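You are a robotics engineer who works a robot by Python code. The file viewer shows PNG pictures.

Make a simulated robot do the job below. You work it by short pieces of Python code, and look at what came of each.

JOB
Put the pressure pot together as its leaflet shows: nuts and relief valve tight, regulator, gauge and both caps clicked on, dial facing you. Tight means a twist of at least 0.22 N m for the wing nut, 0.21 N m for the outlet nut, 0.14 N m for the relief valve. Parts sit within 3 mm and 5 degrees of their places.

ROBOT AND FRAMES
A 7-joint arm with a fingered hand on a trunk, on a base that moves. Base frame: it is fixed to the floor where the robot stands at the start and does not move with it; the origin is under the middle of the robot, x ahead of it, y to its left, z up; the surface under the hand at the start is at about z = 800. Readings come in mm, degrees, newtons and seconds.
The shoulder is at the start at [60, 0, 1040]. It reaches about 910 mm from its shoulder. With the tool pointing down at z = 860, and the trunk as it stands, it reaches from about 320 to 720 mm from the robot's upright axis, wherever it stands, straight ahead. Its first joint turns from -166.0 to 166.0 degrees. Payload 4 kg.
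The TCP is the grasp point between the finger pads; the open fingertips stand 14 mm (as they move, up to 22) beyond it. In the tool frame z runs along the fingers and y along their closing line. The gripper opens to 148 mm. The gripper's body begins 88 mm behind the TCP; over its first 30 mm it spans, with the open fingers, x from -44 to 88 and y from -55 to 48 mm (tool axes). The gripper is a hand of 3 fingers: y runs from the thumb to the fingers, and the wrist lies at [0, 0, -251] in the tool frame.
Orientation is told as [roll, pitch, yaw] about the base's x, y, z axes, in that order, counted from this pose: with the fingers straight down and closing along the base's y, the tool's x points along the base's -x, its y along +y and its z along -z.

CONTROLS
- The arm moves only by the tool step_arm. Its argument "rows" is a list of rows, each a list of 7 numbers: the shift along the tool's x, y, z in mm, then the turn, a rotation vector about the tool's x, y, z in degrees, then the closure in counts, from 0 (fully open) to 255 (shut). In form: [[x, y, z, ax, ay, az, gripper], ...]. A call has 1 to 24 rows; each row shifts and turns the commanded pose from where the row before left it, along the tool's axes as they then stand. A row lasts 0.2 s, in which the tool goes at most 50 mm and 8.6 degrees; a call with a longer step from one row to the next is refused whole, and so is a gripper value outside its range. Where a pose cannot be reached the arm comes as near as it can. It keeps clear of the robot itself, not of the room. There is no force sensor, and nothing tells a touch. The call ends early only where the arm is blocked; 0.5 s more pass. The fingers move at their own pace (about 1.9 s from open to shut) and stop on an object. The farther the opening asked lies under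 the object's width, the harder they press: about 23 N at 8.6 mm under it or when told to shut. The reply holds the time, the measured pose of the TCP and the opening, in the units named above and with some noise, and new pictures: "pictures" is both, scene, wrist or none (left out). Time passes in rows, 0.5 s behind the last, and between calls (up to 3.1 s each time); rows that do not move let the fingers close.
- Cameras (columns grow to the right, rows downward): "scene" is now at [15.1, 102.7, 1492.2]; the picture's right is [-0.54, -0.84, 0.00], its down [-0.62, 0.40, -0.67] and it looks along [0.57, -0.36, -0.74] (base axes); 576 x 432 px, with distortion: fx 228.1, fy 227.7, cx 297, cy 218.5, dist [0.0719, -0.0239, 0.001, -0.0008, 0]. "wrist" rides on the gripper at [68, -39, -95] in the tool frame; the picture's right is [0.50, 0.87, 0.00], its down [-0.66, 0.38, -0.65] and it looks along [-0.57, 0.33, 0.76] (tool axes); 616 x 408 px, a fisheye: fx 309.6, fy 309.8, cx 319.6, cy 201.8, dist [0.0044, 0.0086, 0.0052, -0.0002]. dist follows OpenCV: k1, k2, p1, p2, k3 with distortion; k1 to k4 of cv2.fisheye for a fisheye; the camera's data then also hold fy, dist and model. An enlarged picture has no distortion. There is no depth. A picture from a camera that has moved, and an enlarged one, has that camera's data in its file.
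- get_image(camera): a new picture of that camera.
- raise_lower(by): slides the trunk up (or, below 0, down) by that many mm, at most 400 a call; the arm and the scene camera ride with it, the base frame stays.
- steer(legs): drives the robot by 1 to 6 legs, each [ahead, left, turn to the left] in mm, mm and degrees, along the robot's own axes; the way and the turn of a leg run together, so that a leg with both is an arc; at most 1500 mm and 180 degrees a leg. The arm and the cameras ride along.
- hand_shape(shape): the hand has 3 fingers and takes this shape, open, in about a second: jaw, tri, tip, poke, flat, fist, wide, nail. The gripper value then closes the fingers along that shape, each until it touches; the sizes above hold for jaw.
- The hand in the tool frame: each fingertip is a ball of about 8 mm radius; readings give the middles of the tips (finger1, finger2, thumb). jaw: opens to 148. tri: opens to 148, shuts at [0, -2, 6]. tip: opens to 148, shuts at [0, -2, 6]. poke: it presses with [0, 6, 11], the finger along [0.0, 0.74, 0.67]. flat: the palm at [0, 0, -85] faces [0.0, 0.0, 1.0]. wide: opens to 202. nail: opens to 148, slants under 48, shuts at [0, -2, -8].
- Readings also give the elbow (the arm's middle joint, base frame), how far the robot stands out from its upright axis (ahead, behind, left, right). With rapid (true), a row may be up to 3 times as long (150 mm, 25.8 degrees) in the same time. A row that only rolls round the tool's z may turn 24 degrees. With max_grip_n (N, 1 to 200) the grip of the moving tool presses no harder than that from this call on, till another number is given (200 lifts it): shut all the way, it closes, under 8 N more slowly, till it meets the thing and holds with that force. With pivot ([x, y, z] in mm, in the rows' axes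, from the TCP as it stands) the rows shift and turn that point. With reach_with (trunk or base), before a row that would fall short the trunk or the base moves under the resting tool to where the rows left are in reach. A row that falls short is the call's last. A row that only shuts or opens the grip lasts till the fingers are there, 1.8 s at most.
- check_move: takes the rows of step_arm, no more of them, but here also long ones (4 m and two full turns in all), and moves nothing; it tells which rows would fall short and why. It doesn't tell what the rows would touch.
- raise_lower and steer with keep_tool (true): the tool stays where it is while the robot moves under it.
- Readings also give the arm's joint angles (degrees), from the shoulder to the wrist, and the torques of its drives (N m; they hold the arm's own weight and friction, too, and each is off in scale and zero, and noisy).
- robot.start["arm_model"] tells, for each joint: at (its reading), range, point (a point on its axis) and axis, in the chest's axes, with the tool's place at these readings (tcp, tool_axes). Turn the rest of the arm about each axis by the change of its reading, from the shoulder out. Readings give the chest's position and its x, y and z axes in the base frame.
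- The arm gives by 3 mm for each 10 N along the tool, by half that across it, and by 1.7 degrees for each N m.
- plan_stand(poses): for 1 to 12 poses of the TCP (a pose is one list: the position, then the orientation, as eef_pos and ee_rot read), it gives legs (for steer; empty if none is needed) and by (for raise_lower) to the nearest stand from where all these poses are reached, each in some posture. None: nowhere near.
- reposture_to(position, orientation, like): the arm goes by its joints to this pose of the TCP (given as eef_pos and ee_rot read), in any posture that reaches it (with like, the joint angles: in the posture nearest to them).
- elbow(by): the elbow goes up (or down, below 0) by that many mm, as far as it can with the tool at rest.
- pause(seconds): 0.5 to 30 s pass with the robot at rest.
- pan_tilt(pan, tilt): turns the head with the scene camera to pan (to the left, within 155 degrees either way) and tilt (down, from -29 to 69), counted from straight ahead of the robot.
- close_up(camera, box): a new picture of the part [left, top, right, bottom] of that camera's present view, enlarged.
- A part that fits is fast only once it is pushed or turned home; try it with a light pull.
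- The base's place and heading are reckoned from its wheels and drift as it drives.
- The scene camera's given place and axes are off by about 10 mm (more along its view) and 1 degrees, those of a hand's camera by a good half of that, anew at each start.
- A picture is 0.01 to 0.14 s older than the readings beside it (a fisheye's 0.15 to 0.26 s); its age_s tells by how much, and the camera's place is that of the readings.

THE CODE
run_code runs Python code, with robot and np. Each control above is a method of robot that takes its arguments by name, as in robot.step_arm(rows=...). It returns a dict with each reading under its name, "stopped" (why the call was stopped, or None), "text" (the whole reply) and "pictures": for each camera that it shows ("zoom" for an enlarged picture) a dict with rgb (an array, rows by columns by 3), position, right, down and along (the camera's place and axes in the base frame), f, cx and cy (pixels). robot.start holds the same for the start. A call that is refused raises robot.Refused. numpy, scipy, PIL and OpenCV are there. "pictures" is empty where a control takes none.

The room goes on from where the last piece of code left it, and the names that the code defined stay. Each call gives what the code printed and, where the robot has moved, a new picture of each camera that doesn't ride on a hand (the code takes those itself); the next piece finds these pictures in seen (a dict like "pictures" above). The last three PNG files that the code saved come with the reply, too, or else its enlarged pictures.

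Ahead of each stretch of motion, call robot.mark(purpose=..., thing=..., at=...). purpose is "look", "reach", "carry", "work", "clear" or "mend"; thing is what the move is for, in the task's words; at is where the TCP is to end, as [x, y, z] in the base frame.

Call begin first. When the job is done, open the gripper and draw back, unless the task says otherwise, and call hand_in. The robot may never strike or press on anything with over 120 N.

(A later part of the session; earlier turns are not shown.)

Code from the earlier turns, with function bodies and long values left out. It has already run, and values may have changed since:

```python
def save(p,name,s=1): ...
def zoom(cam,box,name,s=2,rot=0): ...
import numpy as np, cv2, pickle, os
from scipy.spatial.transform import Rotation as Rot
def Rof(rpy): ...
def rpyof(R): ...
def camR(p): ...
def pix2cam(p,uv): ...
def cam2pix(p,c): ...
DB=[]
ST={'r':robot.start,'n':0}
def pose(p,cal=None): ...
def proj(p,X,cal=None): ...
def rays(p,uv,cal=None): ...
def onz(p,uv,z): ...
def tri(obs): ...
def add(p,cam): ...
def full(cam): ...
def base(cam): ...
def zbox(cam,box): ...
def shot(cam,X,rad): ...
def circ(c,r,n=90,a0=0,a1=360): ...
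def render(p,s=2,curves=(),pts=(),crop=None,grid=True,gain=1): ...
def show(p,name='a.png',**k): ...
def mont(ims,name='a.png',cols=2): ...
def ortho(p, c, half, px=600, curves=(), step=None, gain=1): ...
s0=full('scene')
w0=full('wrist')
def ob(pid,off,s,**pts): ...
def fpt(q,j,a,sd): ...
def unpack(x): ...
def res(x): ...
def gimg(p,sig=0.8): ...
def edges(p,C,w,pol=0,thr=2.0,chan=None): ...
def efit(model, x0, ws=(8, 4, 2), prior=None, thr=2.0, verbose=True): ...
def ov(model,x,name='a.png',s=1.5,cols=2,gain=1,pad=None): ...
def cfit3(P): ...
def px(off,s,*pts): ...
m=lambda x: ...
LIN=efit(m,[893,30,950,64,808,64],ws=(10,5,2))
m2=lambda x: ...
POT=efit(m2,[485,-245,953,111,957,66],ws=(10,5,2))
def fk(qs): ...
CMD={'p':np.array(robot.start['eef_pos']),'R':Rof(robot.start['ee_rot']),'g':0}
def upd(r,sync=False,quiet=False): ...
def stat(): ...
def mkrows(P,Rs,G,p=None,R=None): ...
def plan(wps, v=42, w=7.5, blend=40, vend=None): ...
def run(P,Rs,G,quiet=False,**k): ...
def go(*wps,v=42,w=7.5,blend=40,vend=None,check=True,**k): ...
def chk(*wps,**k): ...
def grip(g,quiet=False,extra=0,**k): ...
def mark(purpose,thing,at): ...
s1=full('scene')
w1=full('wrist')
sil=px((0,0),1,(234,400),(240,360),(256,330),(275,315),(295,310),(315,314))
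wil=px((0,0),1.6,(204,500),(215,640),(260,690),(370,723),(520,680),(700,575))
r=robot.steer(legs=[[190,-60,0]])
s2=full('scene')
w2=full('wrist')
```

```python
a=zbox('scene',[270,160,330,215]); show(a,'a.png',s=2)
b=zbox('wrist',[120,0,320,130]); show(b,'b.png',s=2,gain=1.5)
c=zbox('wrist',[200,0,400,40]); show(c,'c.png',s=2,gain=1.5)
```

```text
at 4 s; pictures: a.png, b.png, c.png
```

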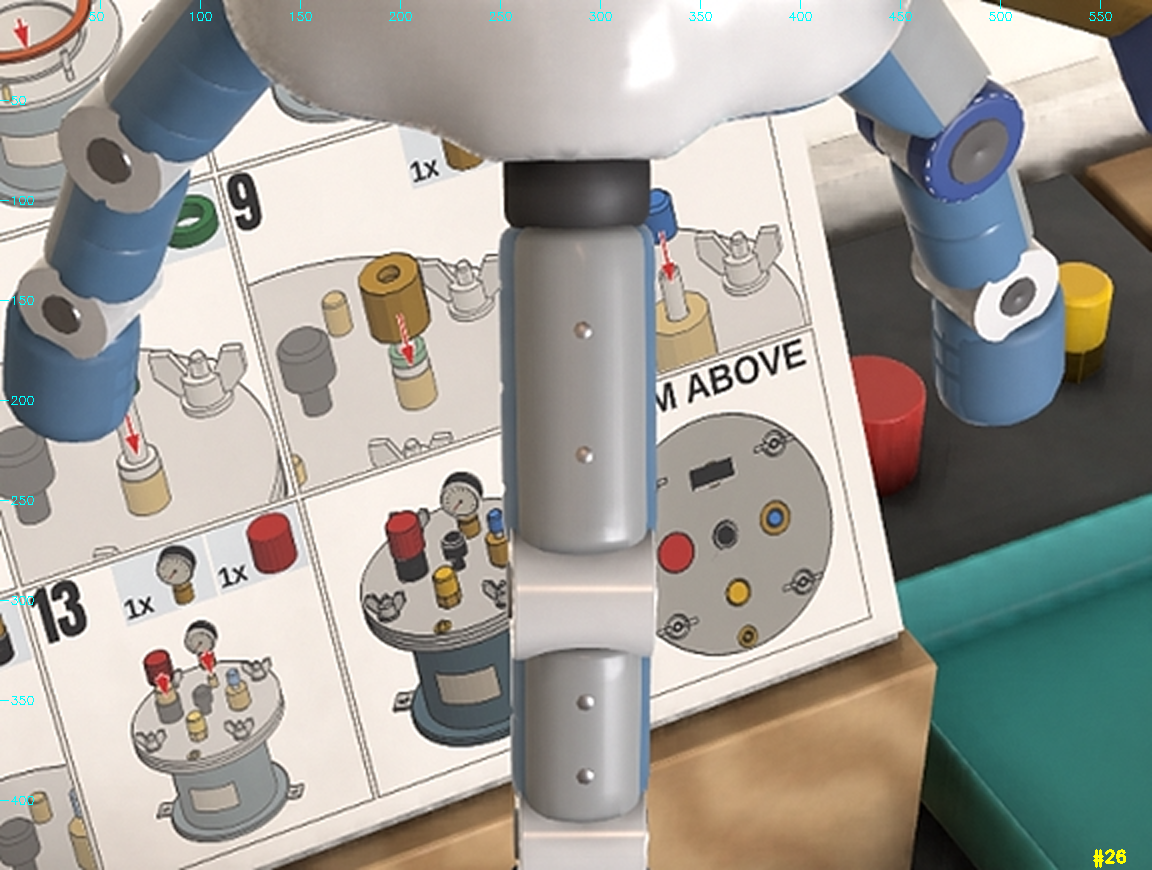

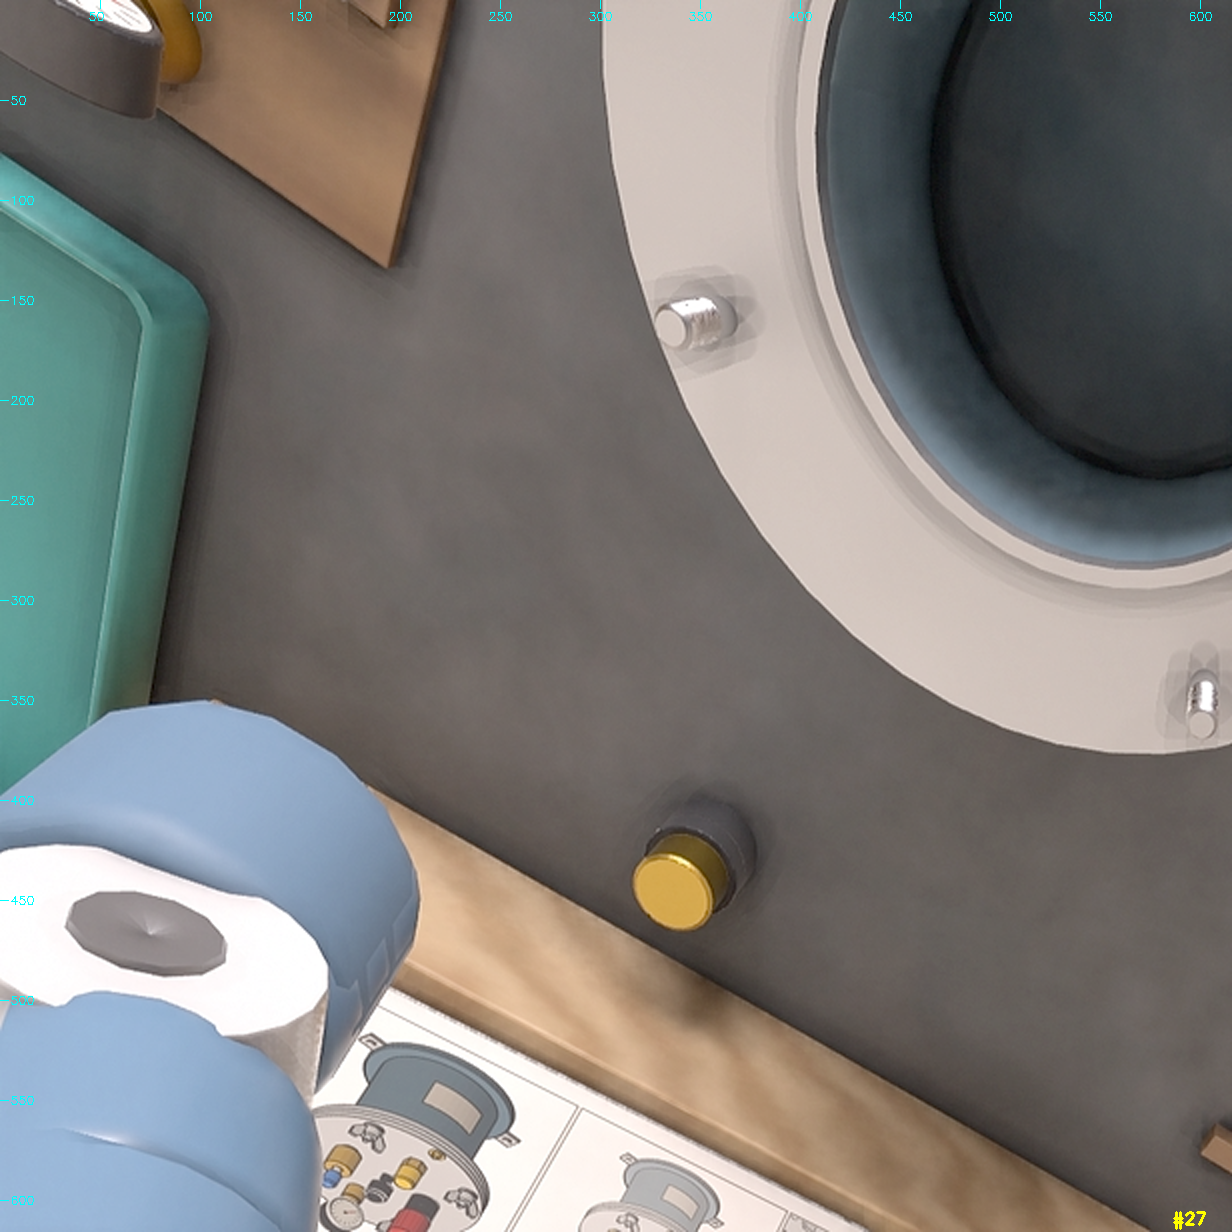

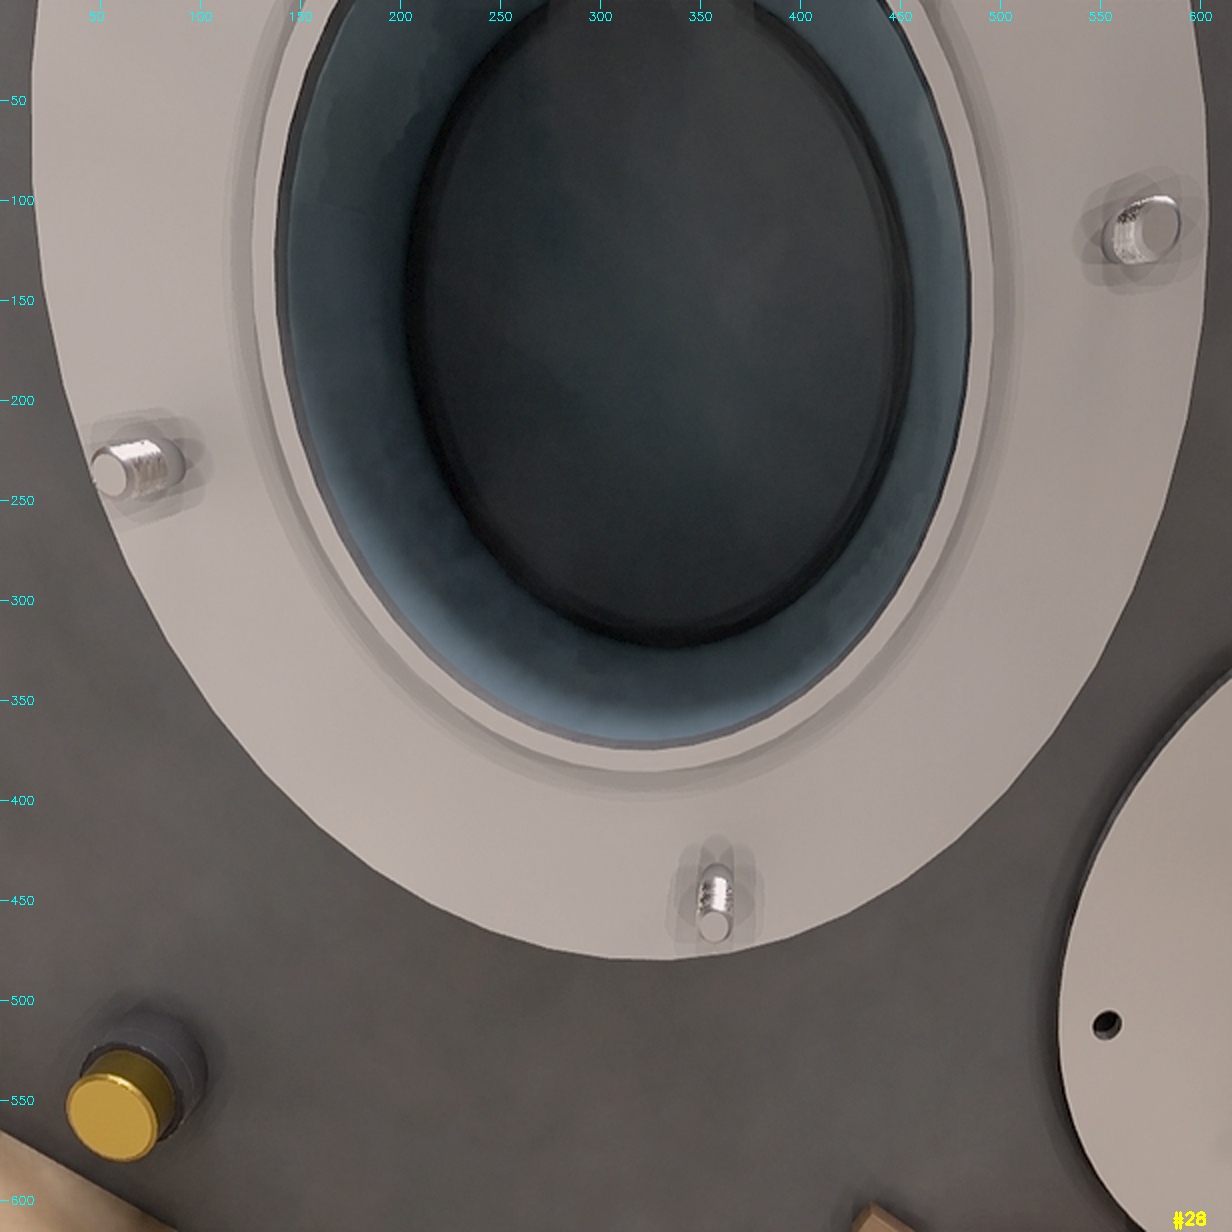

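```python
A=[shot('scene',[503,38,815],125),shot('wrist',[503,38,815],125),shot('scene',[485,-244,955],125),shot('scene',[894,30,890],130),shot('wrist',[894,30,890],130),shot('scene',[711,27,825],110),shot('wrist',[711,27,825],110)]
print([p['id'] for p in A])
LIN=efit(lambda x:[(p,circ([x[0],x[1],x[2]],x[3]),0) for p in A[3:5]]+[(p,circ([x[0],x[1],x[4]],x[5],40,130,230),0) for p in A[3:5]],LIN,ws=(15,8,4,2))
POT=efit(lambda x:[(p,circ([x[0],x[1],x[2]],x[3],120),-1) for p in (A[2],DB[28])]+[(p,circ([x[0],x[1],x[4]],x[5],120),1) for p in (A[2],DB[28])],POT,ws=(15,8,4,2))
mont([render(p,s=1.2) for p in A[:5]],'a.png',3)
b=zbox('wrist',[20,70,110,160]); show(b,'b.png',s=1.5,gain=1.5)
print(onz(w2,[[50,114],[78,124]],840))
chk(([800,0,1120],[0,-2,-50]),([885,28,1020],[0,-3,-60]),([894,30,948],[0,-3,-60]))
```

```text
[29, 30, 31, 32, 33, 34, 35]
fit [901.83  27.98 945.    63.5  804.58  65.47] n 245 of 260 med 0.21 px in 0.85
fit [ 486.03 -245.84  951.98  110.42  955.01   66.13] n 366 of 480 med 0.25 px in 0.74
[[ 931.39 -666.24  840.  ]
 [ 924.31 -580.01  840.  ]]
16 rows: every row is in reach
fingertips at the last pose, as now bent (base frame): [[894.0, 113.0, 939.0], [965.0, -10.0, 946.0], [823.0, -10.0, 942.0]]
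at 4 s; pictures: scene, b.png
```

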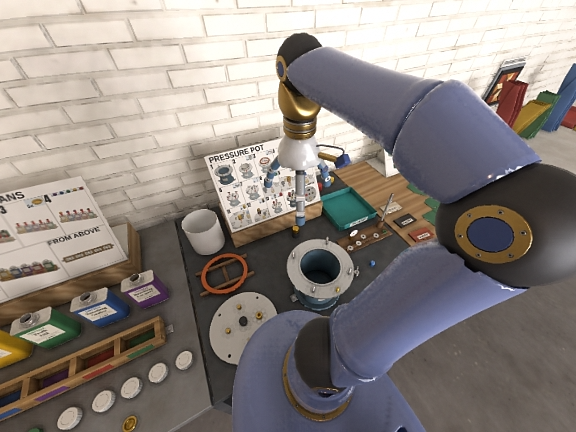

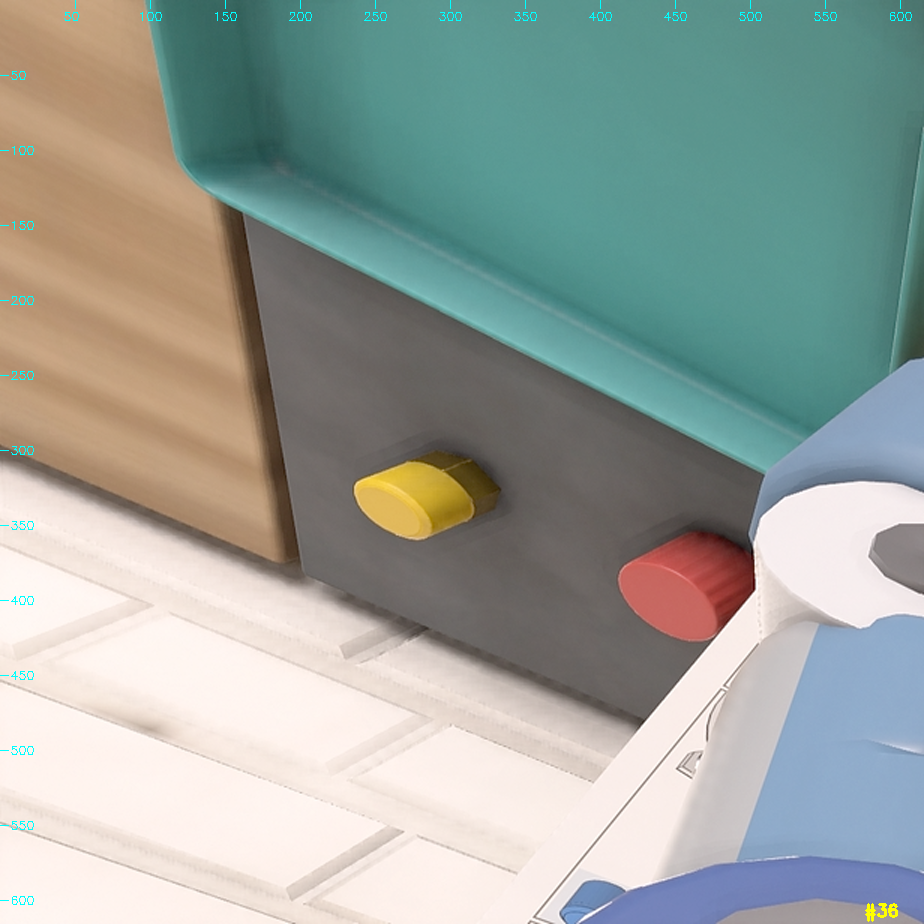

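```python
def Rt(yaw,tilt=0,az=0):
    a=np.radians(az); ax=np.array([np.sin(a),-np.cos(a),0])
    return Rot.from_rotvec(ax*np.radians(tilt)).as_matrix()@Rof([0,0,yaw])
print(Rt(-60,3,8)[:,2])
chk(([800,5,1110],Rt(-60,3,8)),([895,28,1000],Rt(-60,3,8)),([902,28,944],Rt(-60,3,8)))
chk(([800,5,1110],Rt(-60,2,8)),([895,28,1000],Rt(-60,2,8)),([902,28,944],Rt(-60,2,8)))
mark('reach','liner',[900,28,944])
go(([780,0,1110],Rt(-60,3,8)))
s3=full('scene'); w3=full('wrist'); show(w3,'a.png',s=2)
```

```text
[ 0.05  0.01 -1.  ]
16 rows: every row is in reach
fingertips at the last pose, as now bent (base frame): [[902.0, 111.0, 939.0], [973.0, -12.0, 942.0], [831.0, -12.0, 934.0]]
16 rows: every row is in reach
fingertips at the last pose, as now bent (base frame): [[902.0, 111.0, 939.0], [973.0, -12.0, 941.0], [831.0, -12.0, 936.0]]
t 6.6 pos [780.7, 2.4, 1109.0] rot [2.8, -1.1, -60.2] err [ 0.7  2.4 -1. ] [ 0.03 -0.   -0.17] gap 148.0 g 0 
  q [-41.7, 41.8, -58.7, 78.6, 36.8, 76.2, -47.2] tq [0.05, -14.96, -4.35, -5.46, 0.04, -0.07, -0.06] 
  tips [[71.5, 40.2, 6.3], [-71.8, 40.6, 5.9], [0.3, -82.7, 5.1]] chest [192.3, -59.8, 1155.0]
at 7 s; pictures: scene, a.png
```

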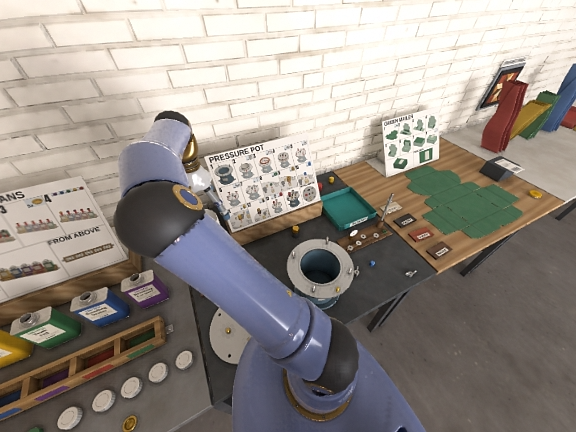

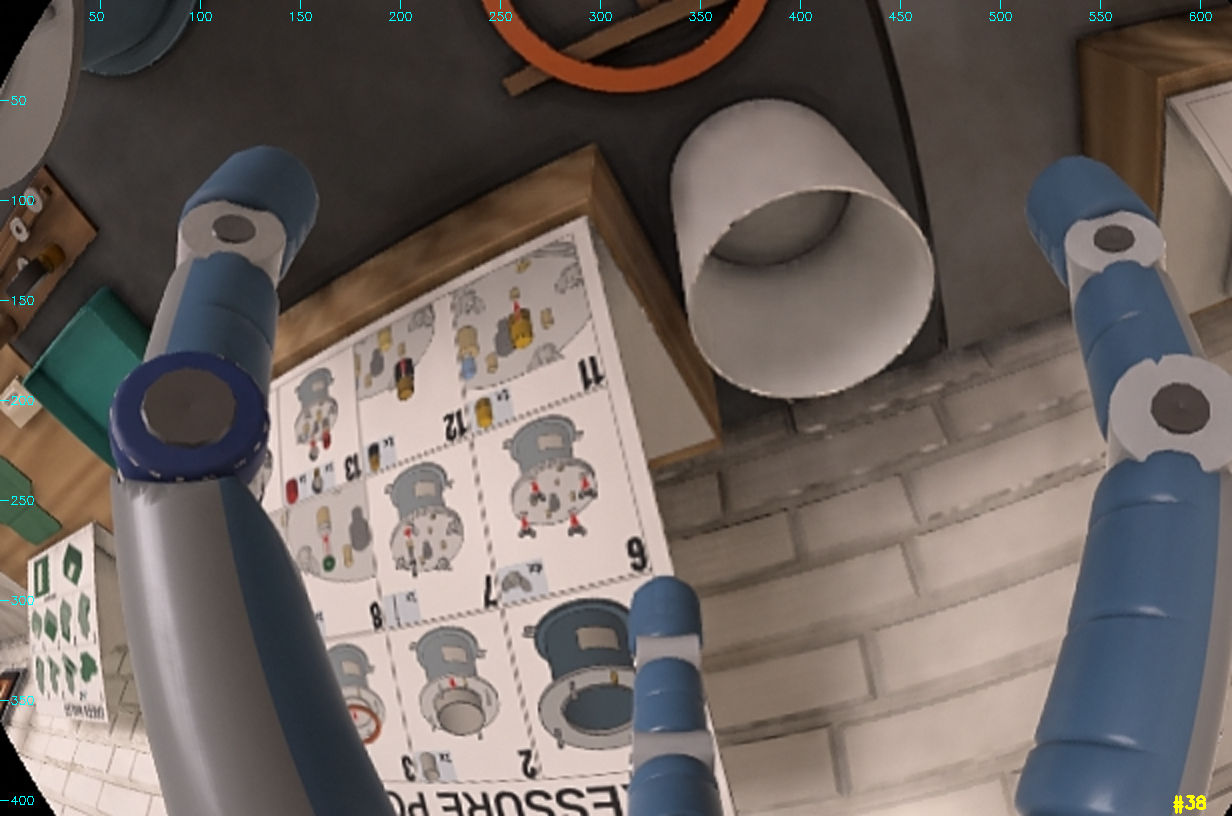

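```python
a=zbox('scene',[250,138,330,198]); show(a,'a.png',s=2,grid=False)
b=zbox('scene',[255,175,325,228]); show(b,'b.png',s=2,grid=False)
c=zbox('scene',[310,165,440,290]); show(c,'c.png',s=2)
l3=shot('wrist',[900,28,900],110); l4=shot('wrist',[760,27,825],90); l5=shot('wrist',[820,-70,860],80)
```

```text
at 7 s; pictures: a.png, b.png, c.png
```

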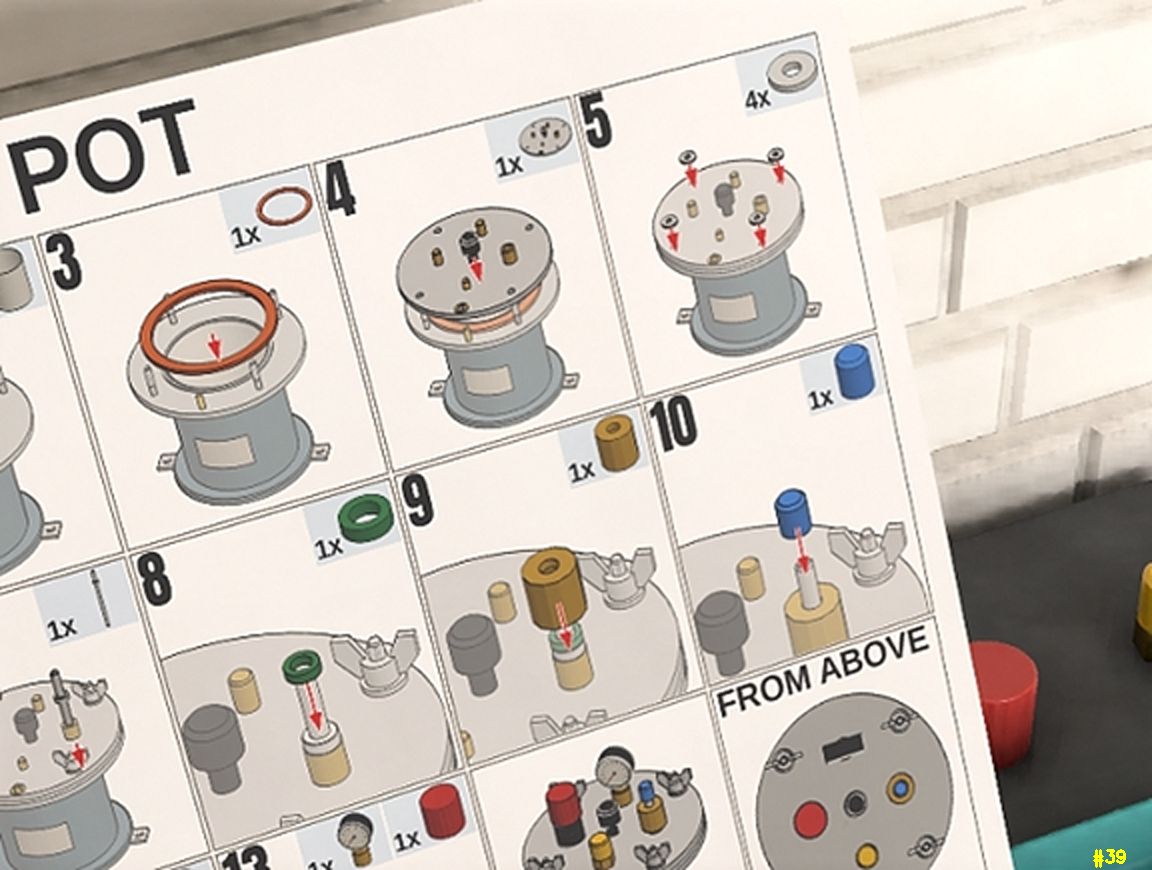

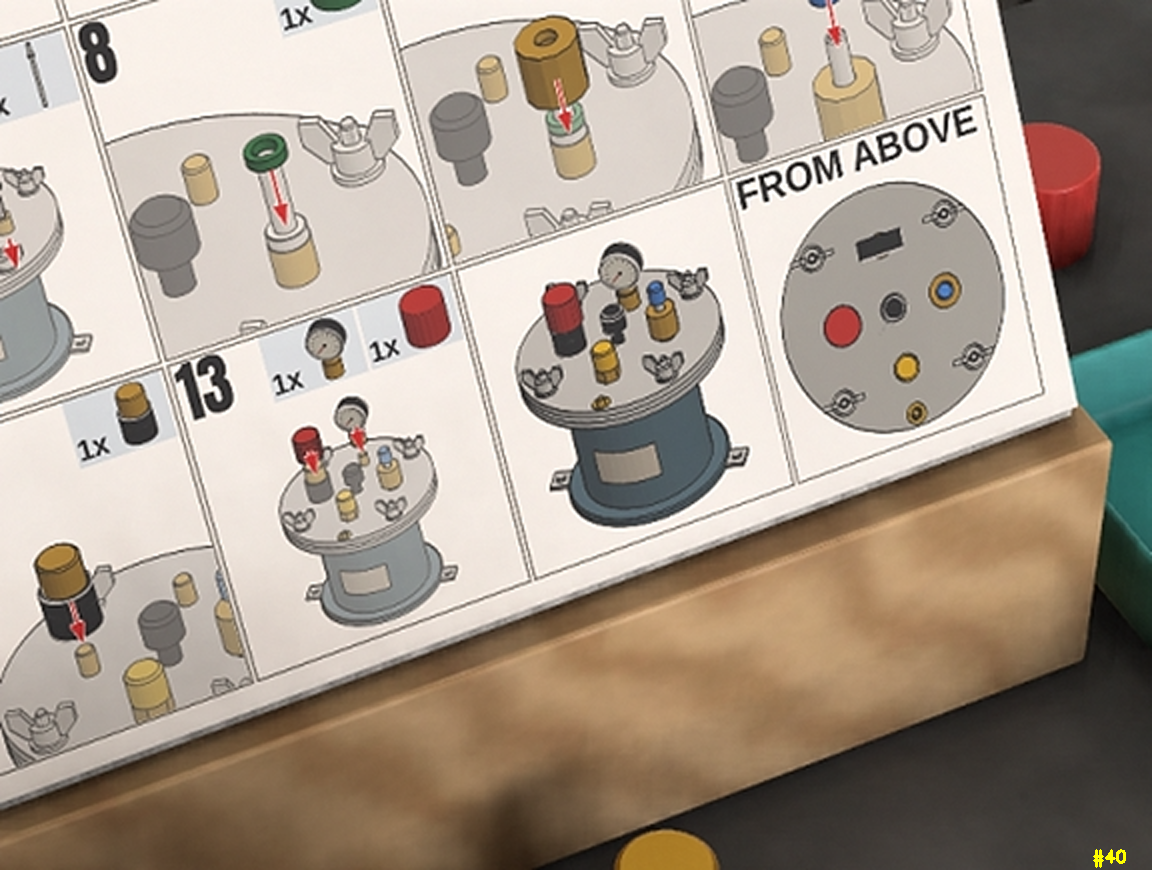

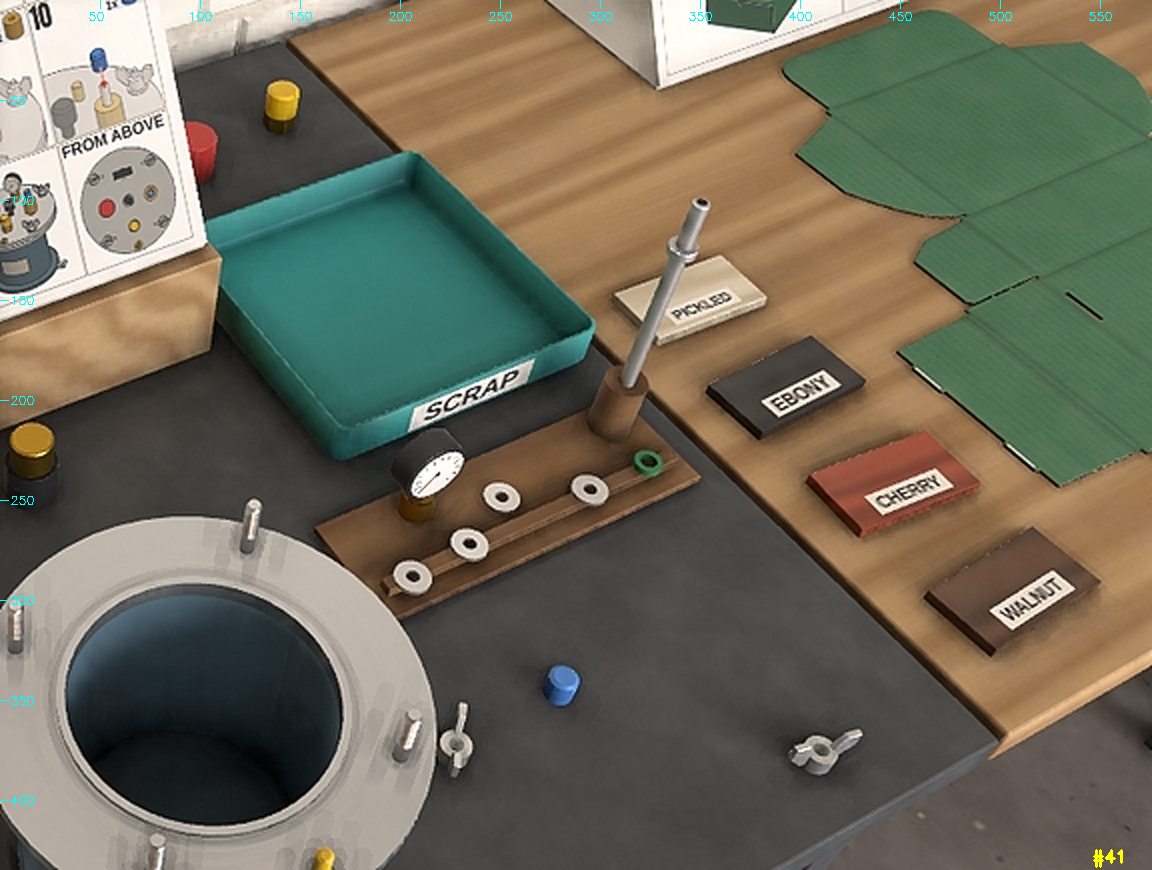

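```python
m=lambda x:[(p,circ([x[0],x[1],x[2]],x[3]),0) for p in (A[4],l3)]+[(A[4],circ([x[0],x[1],x[4]],x[5],40,150,230),0),(l3,circ([x[0],x[1],x[4]],x[5],40,120,230),0)]
L2=efit(m,LIN,ws=(25,12,6,2)); ov(m,L2,'a.png')
m=lambda x:[(p,circ([x[0],x[1],x[2]],x[3]),0) for p in (l3,)]+[(l3,circ([x[0],x[1],x[2]-140.3],x[3]+1.3,40,120,230),0)]
L3=efit(m,L2[:4],ws=(12,6,2))
```

```text
fit [903.07  28.92 944.42  64.5  804.98  67.1 ] n 205 of 260 med 0.38 px in 0.66
fit [901.55  29.61 946.    64.4 ] n 121 of 130 med 0.24 px in 0.77
at 7 s; pictures: a.png
```

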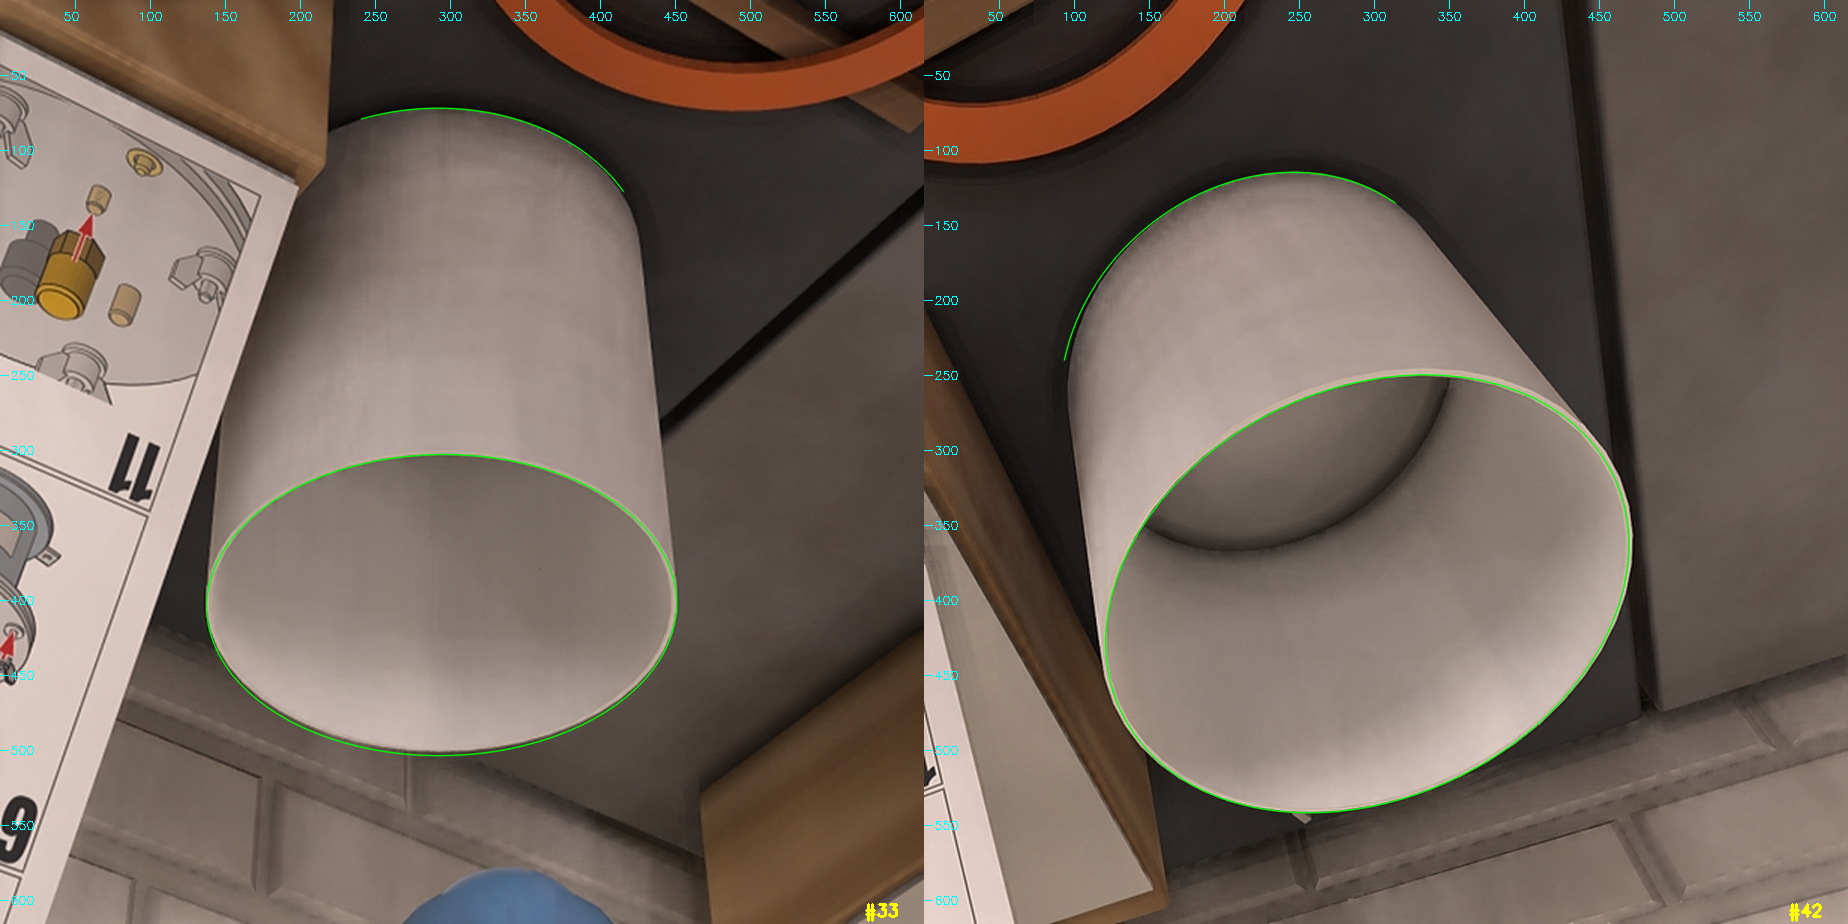

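```python
def sync(k=.7):
    r=ST['r']; CMD['p']=CMD['p']+k*(np.array(r['eef_pos'])-CMD['p'])
    CMD['R']=Rot.from_rotvec(k*Rot.from_matrix(Rof(r['ee_rot'])@CMD['R'].T).as_rotvec()).as_matrix()@CMD['R']
sync()
go(([880,25,1030],Rt(-60,2,8)),([901,29,985],Rt(-60,2,8))); sync()
w4=full('wrist'); l6=zbox('wrist',[130,0,530,330])
m=lambda x:[(w4,circ([x[0],x[1],x[2]],64.2),0)]
L4=efit(m,L3[:3],ws=(8,4,2)); show(w4,'a.png',s=2,curves=[c[1] for c in m(L4)],gain=1.3)
```

```text
t 9.1 pos [900.2, 27.5, 986.3] rot [1.9, -0.8, -59.9] err [-0.8 -1.5  1.3] [-0.02 -0.06  0.11] gap 148.0 g 0 
  q [-21.1, 70.7, -48.7, 35.7, 45.9, 82.5, -35.4] tq [0.26, -20.8, -3.24, -5.03, -0.01, 0.06, 0.0] 
  tips [[71.5, 40.2, 6.3], [-71.8, 40.6, 5.9], [0.3, -82.7, 5.1]] chest [192.5, -59.9, 1154.8] 
fit [899.34  25.57 947.42] n 83 of 90 med 0.13 px in 0.98
at 9 s; pictures: scene, a.png
```

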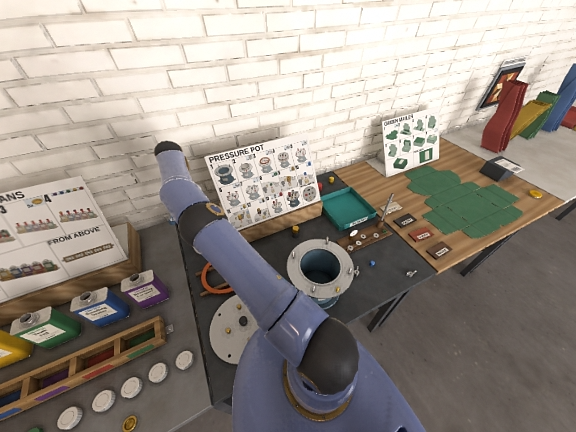

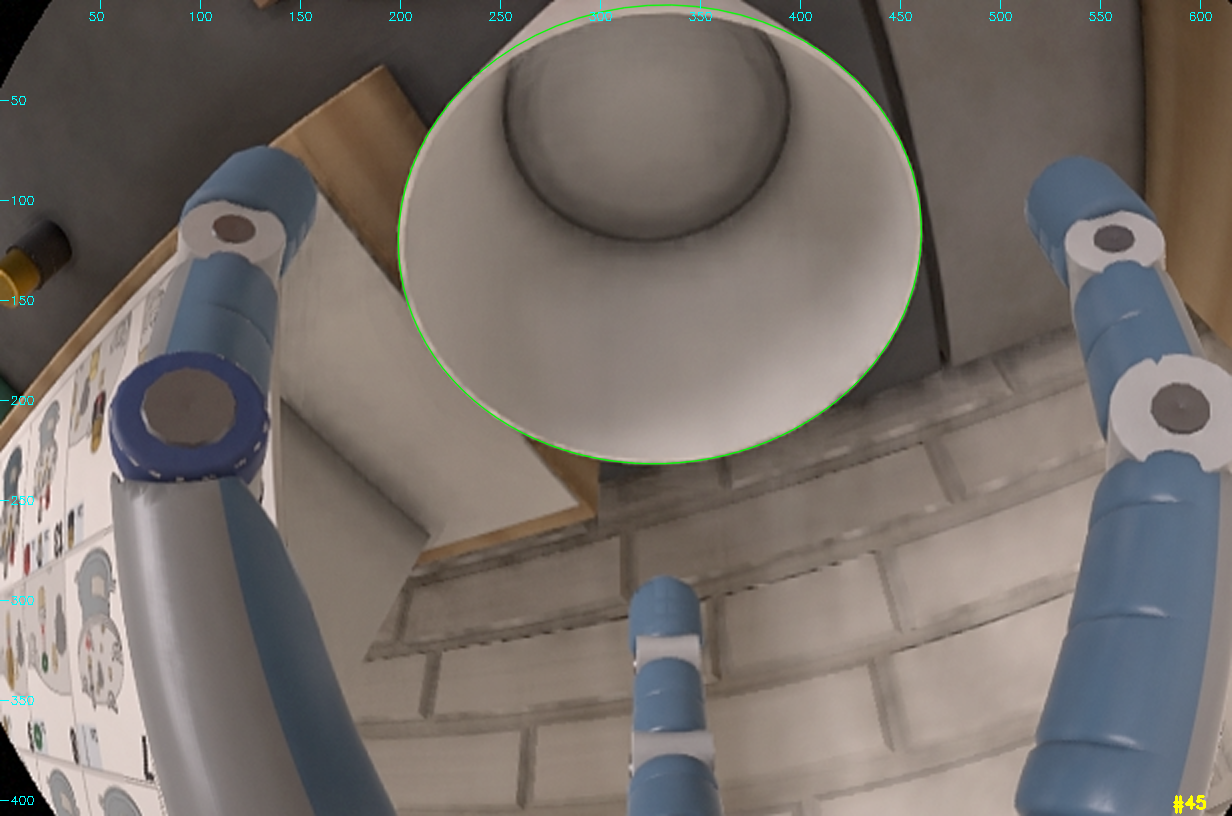

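```python
lib5=r'''
MP=np.array([67.9,-39.2,-95.]); _a=np.radians(40.85)
_r=np.array([.5,np.sqrt(3)/2,0]); _al=np.array([-np.sin(_a)*np.sqrt(3)/2,np.sin(_a)*.5,np.cos(_a)]); MR=np.array([_r,np.cross(_al,_r),_al]).T
KF={'P':np.diag([.6**2]*3+[np.radians(.08)**2]*3),'p':CMD['p'].copy()}
def skew(v): return np.array([[0,-v[2],v[1]],[v[2],0,-v[0]],[-v[1],v[0],0]])
def sync(meas=True):
    d=CMD['p']-KF['p']; F=np.eye(6); F[:3,3:]=-skew(d); n=np.linalg.norm(d)
    P=F@KF['P']@F.T+np.diag([(.02+.0008*n)**2]*3+[np.radians(.005+.00005*n)**2]*3)
    if meas:
        r=ST['r']; z=np.r_[np.array(r['eef_pos'])-CMD['p'],Rot.from_matrix(Rof(r['ee_rot'])@CMD['R'].T).as_rotvec()]
        K=P@np.linalg.inv(P+np.diag([.9**2]*3+[np.radians(.12)**2]*3)); x=K@z; P=(np.eye(6)-K)@P
        CMD['p']=CMD['p']+x[:3]; CMD['R']=Rot.from_rotvec(x[3:]).as_matrix()@CMD['R']
    KF['P']=P; KF['p']=CMD['p'].copy()
def resync():
    r=ST['r']; CMD['p']=np.array(r['eef_pos']); CMD['R']=Rof(r['ee_rot']); KF['P']=np.diag([.9**2]*3+[np.radians(.12)**2]*3); KF['p']=CMD['p'].copy()
def settool(p,T,R):
    p['T']=np.array(T); p['TR']=np.array(R); C=R@MR
    p['position']=T+R@MP; p['right'],p['down'],p['along']=C.T
    p.pop('_R',None)
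def add(p,cam):
    p=dict(p); p['cam']=cam; p['id']=len(DB); p['n']=ST['n']; p['eef']=np.array(ST['r']['eef_pos']); p['rot']=np.array(ST['r']['ee_rot']); p['tips']=np.array(ST['r']['fingertips'])
    p['rep']=(np.array(p['position']),camR(p))
    if cam=='wrist': settool(p,CMD['p'].copy(),CMD['R'].copy())
    DB.append(p); return p
def totool(p,X): return (np.array(X)-p['T'])@p['TR']
def fromtool(p,x): return p['T']+np.array(x)@p['TR'].T
'''
open('lib5.py','w').write(lib5); exec(lib5)
for p in (w0,w1,w2,w3,w4):
    R=Rof(p['rot']); print(p['id'],(p['position']-p['eef'])@R, np.degrees(Rot.from_matrix((R@MR).T@camR(p)).as_rotvec()))
w4=full('wrist'); m=lambda x:[(w4,circ([x[0],x[1],x[2]],65),-1)]
L4=efit(m,L4,ws=(8,4,2)); print(CMD['p'],totool(w4,L4))
```

```text
1 [ 69.3 -38.9 -96.1] [-0.02  0.05 -0.11]
18 [ 68.5 -39.6 -94.6] [ 0.04 -0.01  0.11]
25 [ 67.53 -38.54 -93.58] [-0.07  0.08  0.  ]
38 [ 68.93 -41.79 -95.3 ] [ 0.03 -0.03 -0.07]
45 [ 68.1  -39.43 -94.32] [ 0.03  0.01 -0.03]
fit [900.81  25.51 946.19] n 82 of 90 med 0.13 px in 0.96
[900.44  27.95 985.91] [-1.75 -2.21 39.7 ]
at 9 s; pictures: none, as the robot has not moved
```

```python
go(([901,26.5,943],None),v=20); sync()
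grip(255,max_grip_n=10)
w5=full('wrist'); show(w5,'a.png',s=2,gain=1.3)
```

```text
t 10.3 pos [900.9, 27.6, 942.1] rot [1.8, -0.6, -59.8] err [-0.1  1.1 -0.9] [0.12 0.17 0.13] gap 148.0 g 0 
  q [-21.7, 73.2, -47.1, 38.7, 46.0, 77.6, -36.6] tq [-0.08, -21.11, -3.56, -4.87, -0.04, -0.04, 0.01] 
  tips [[71.5, 40.2, 6.3], [-71.8, 40.6, 5.9], [0.3, -82.7, 5.1]] chest [192.5, -59.8, 1154.8] 
t 15.9 pos [900.9, 27.6, 942.6] rot [1.9, -0.6, -59.8] err [-0.04  0.74 -0.12] [0.13 0.03 0.09] gap 3.4 g 255 
  q [-21.7, 73.2, -47.1, 38.7, 46.0, 77.6, -36.6] tq [-0.1, -21.13, -3.36, -4.88, 0.03, -0.07, 0.0] 
  tips [[9.1, 4.4, 6.2], [-6.6, 2.2, 6.4], [0.3, -11.7, 6.1]] chest [192.4, -59.8, 1154.8]
at 16 s; pictures: scene, a.png
```

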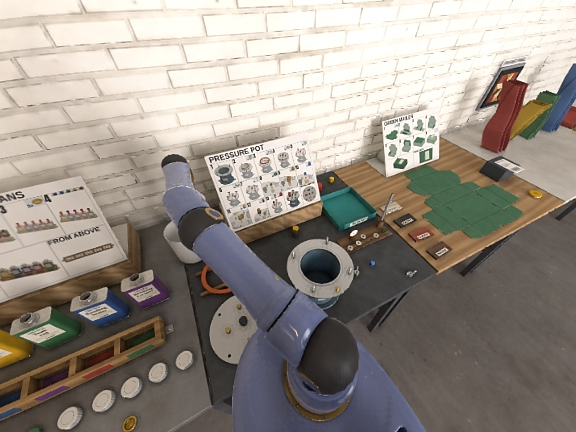

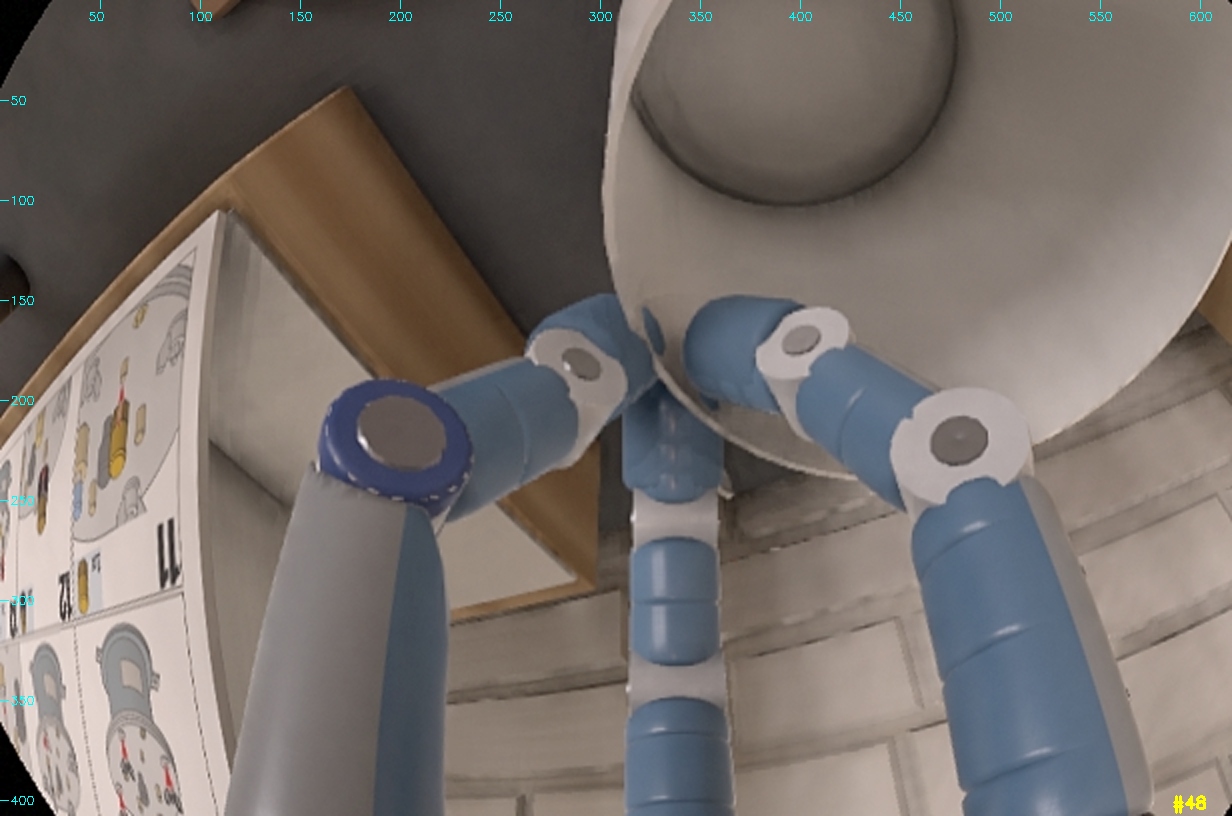

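```python
a=zbox('scene',[140,195,230,280]); show(a,'a.png',s=2)
b=zbox('wrist',[280,0,480,130]); show(b,'b.png',s=1.6,gain=1.3)
c=zbox('wrist',[260,120,420,280]); show(c,'c.png',s=1.8,gain=1.3)
rim=px((0,0),2,(603,190),(620,0),(618,300),(700,415),(830,475),(1060,432),(1200,300),(1230,240))
for z in (936,940,944,948): print(z,np.array(cfit3(onz(w5,rim,z))))
```

```text
936 [898.73  94.71  73.62]
940 [895.82  93.09  70.52]
944 [892.91  91.48  67.43]
948 [890.    89.86  64.33]
at 16 s; pictures: a.png, b.png, c.png
```

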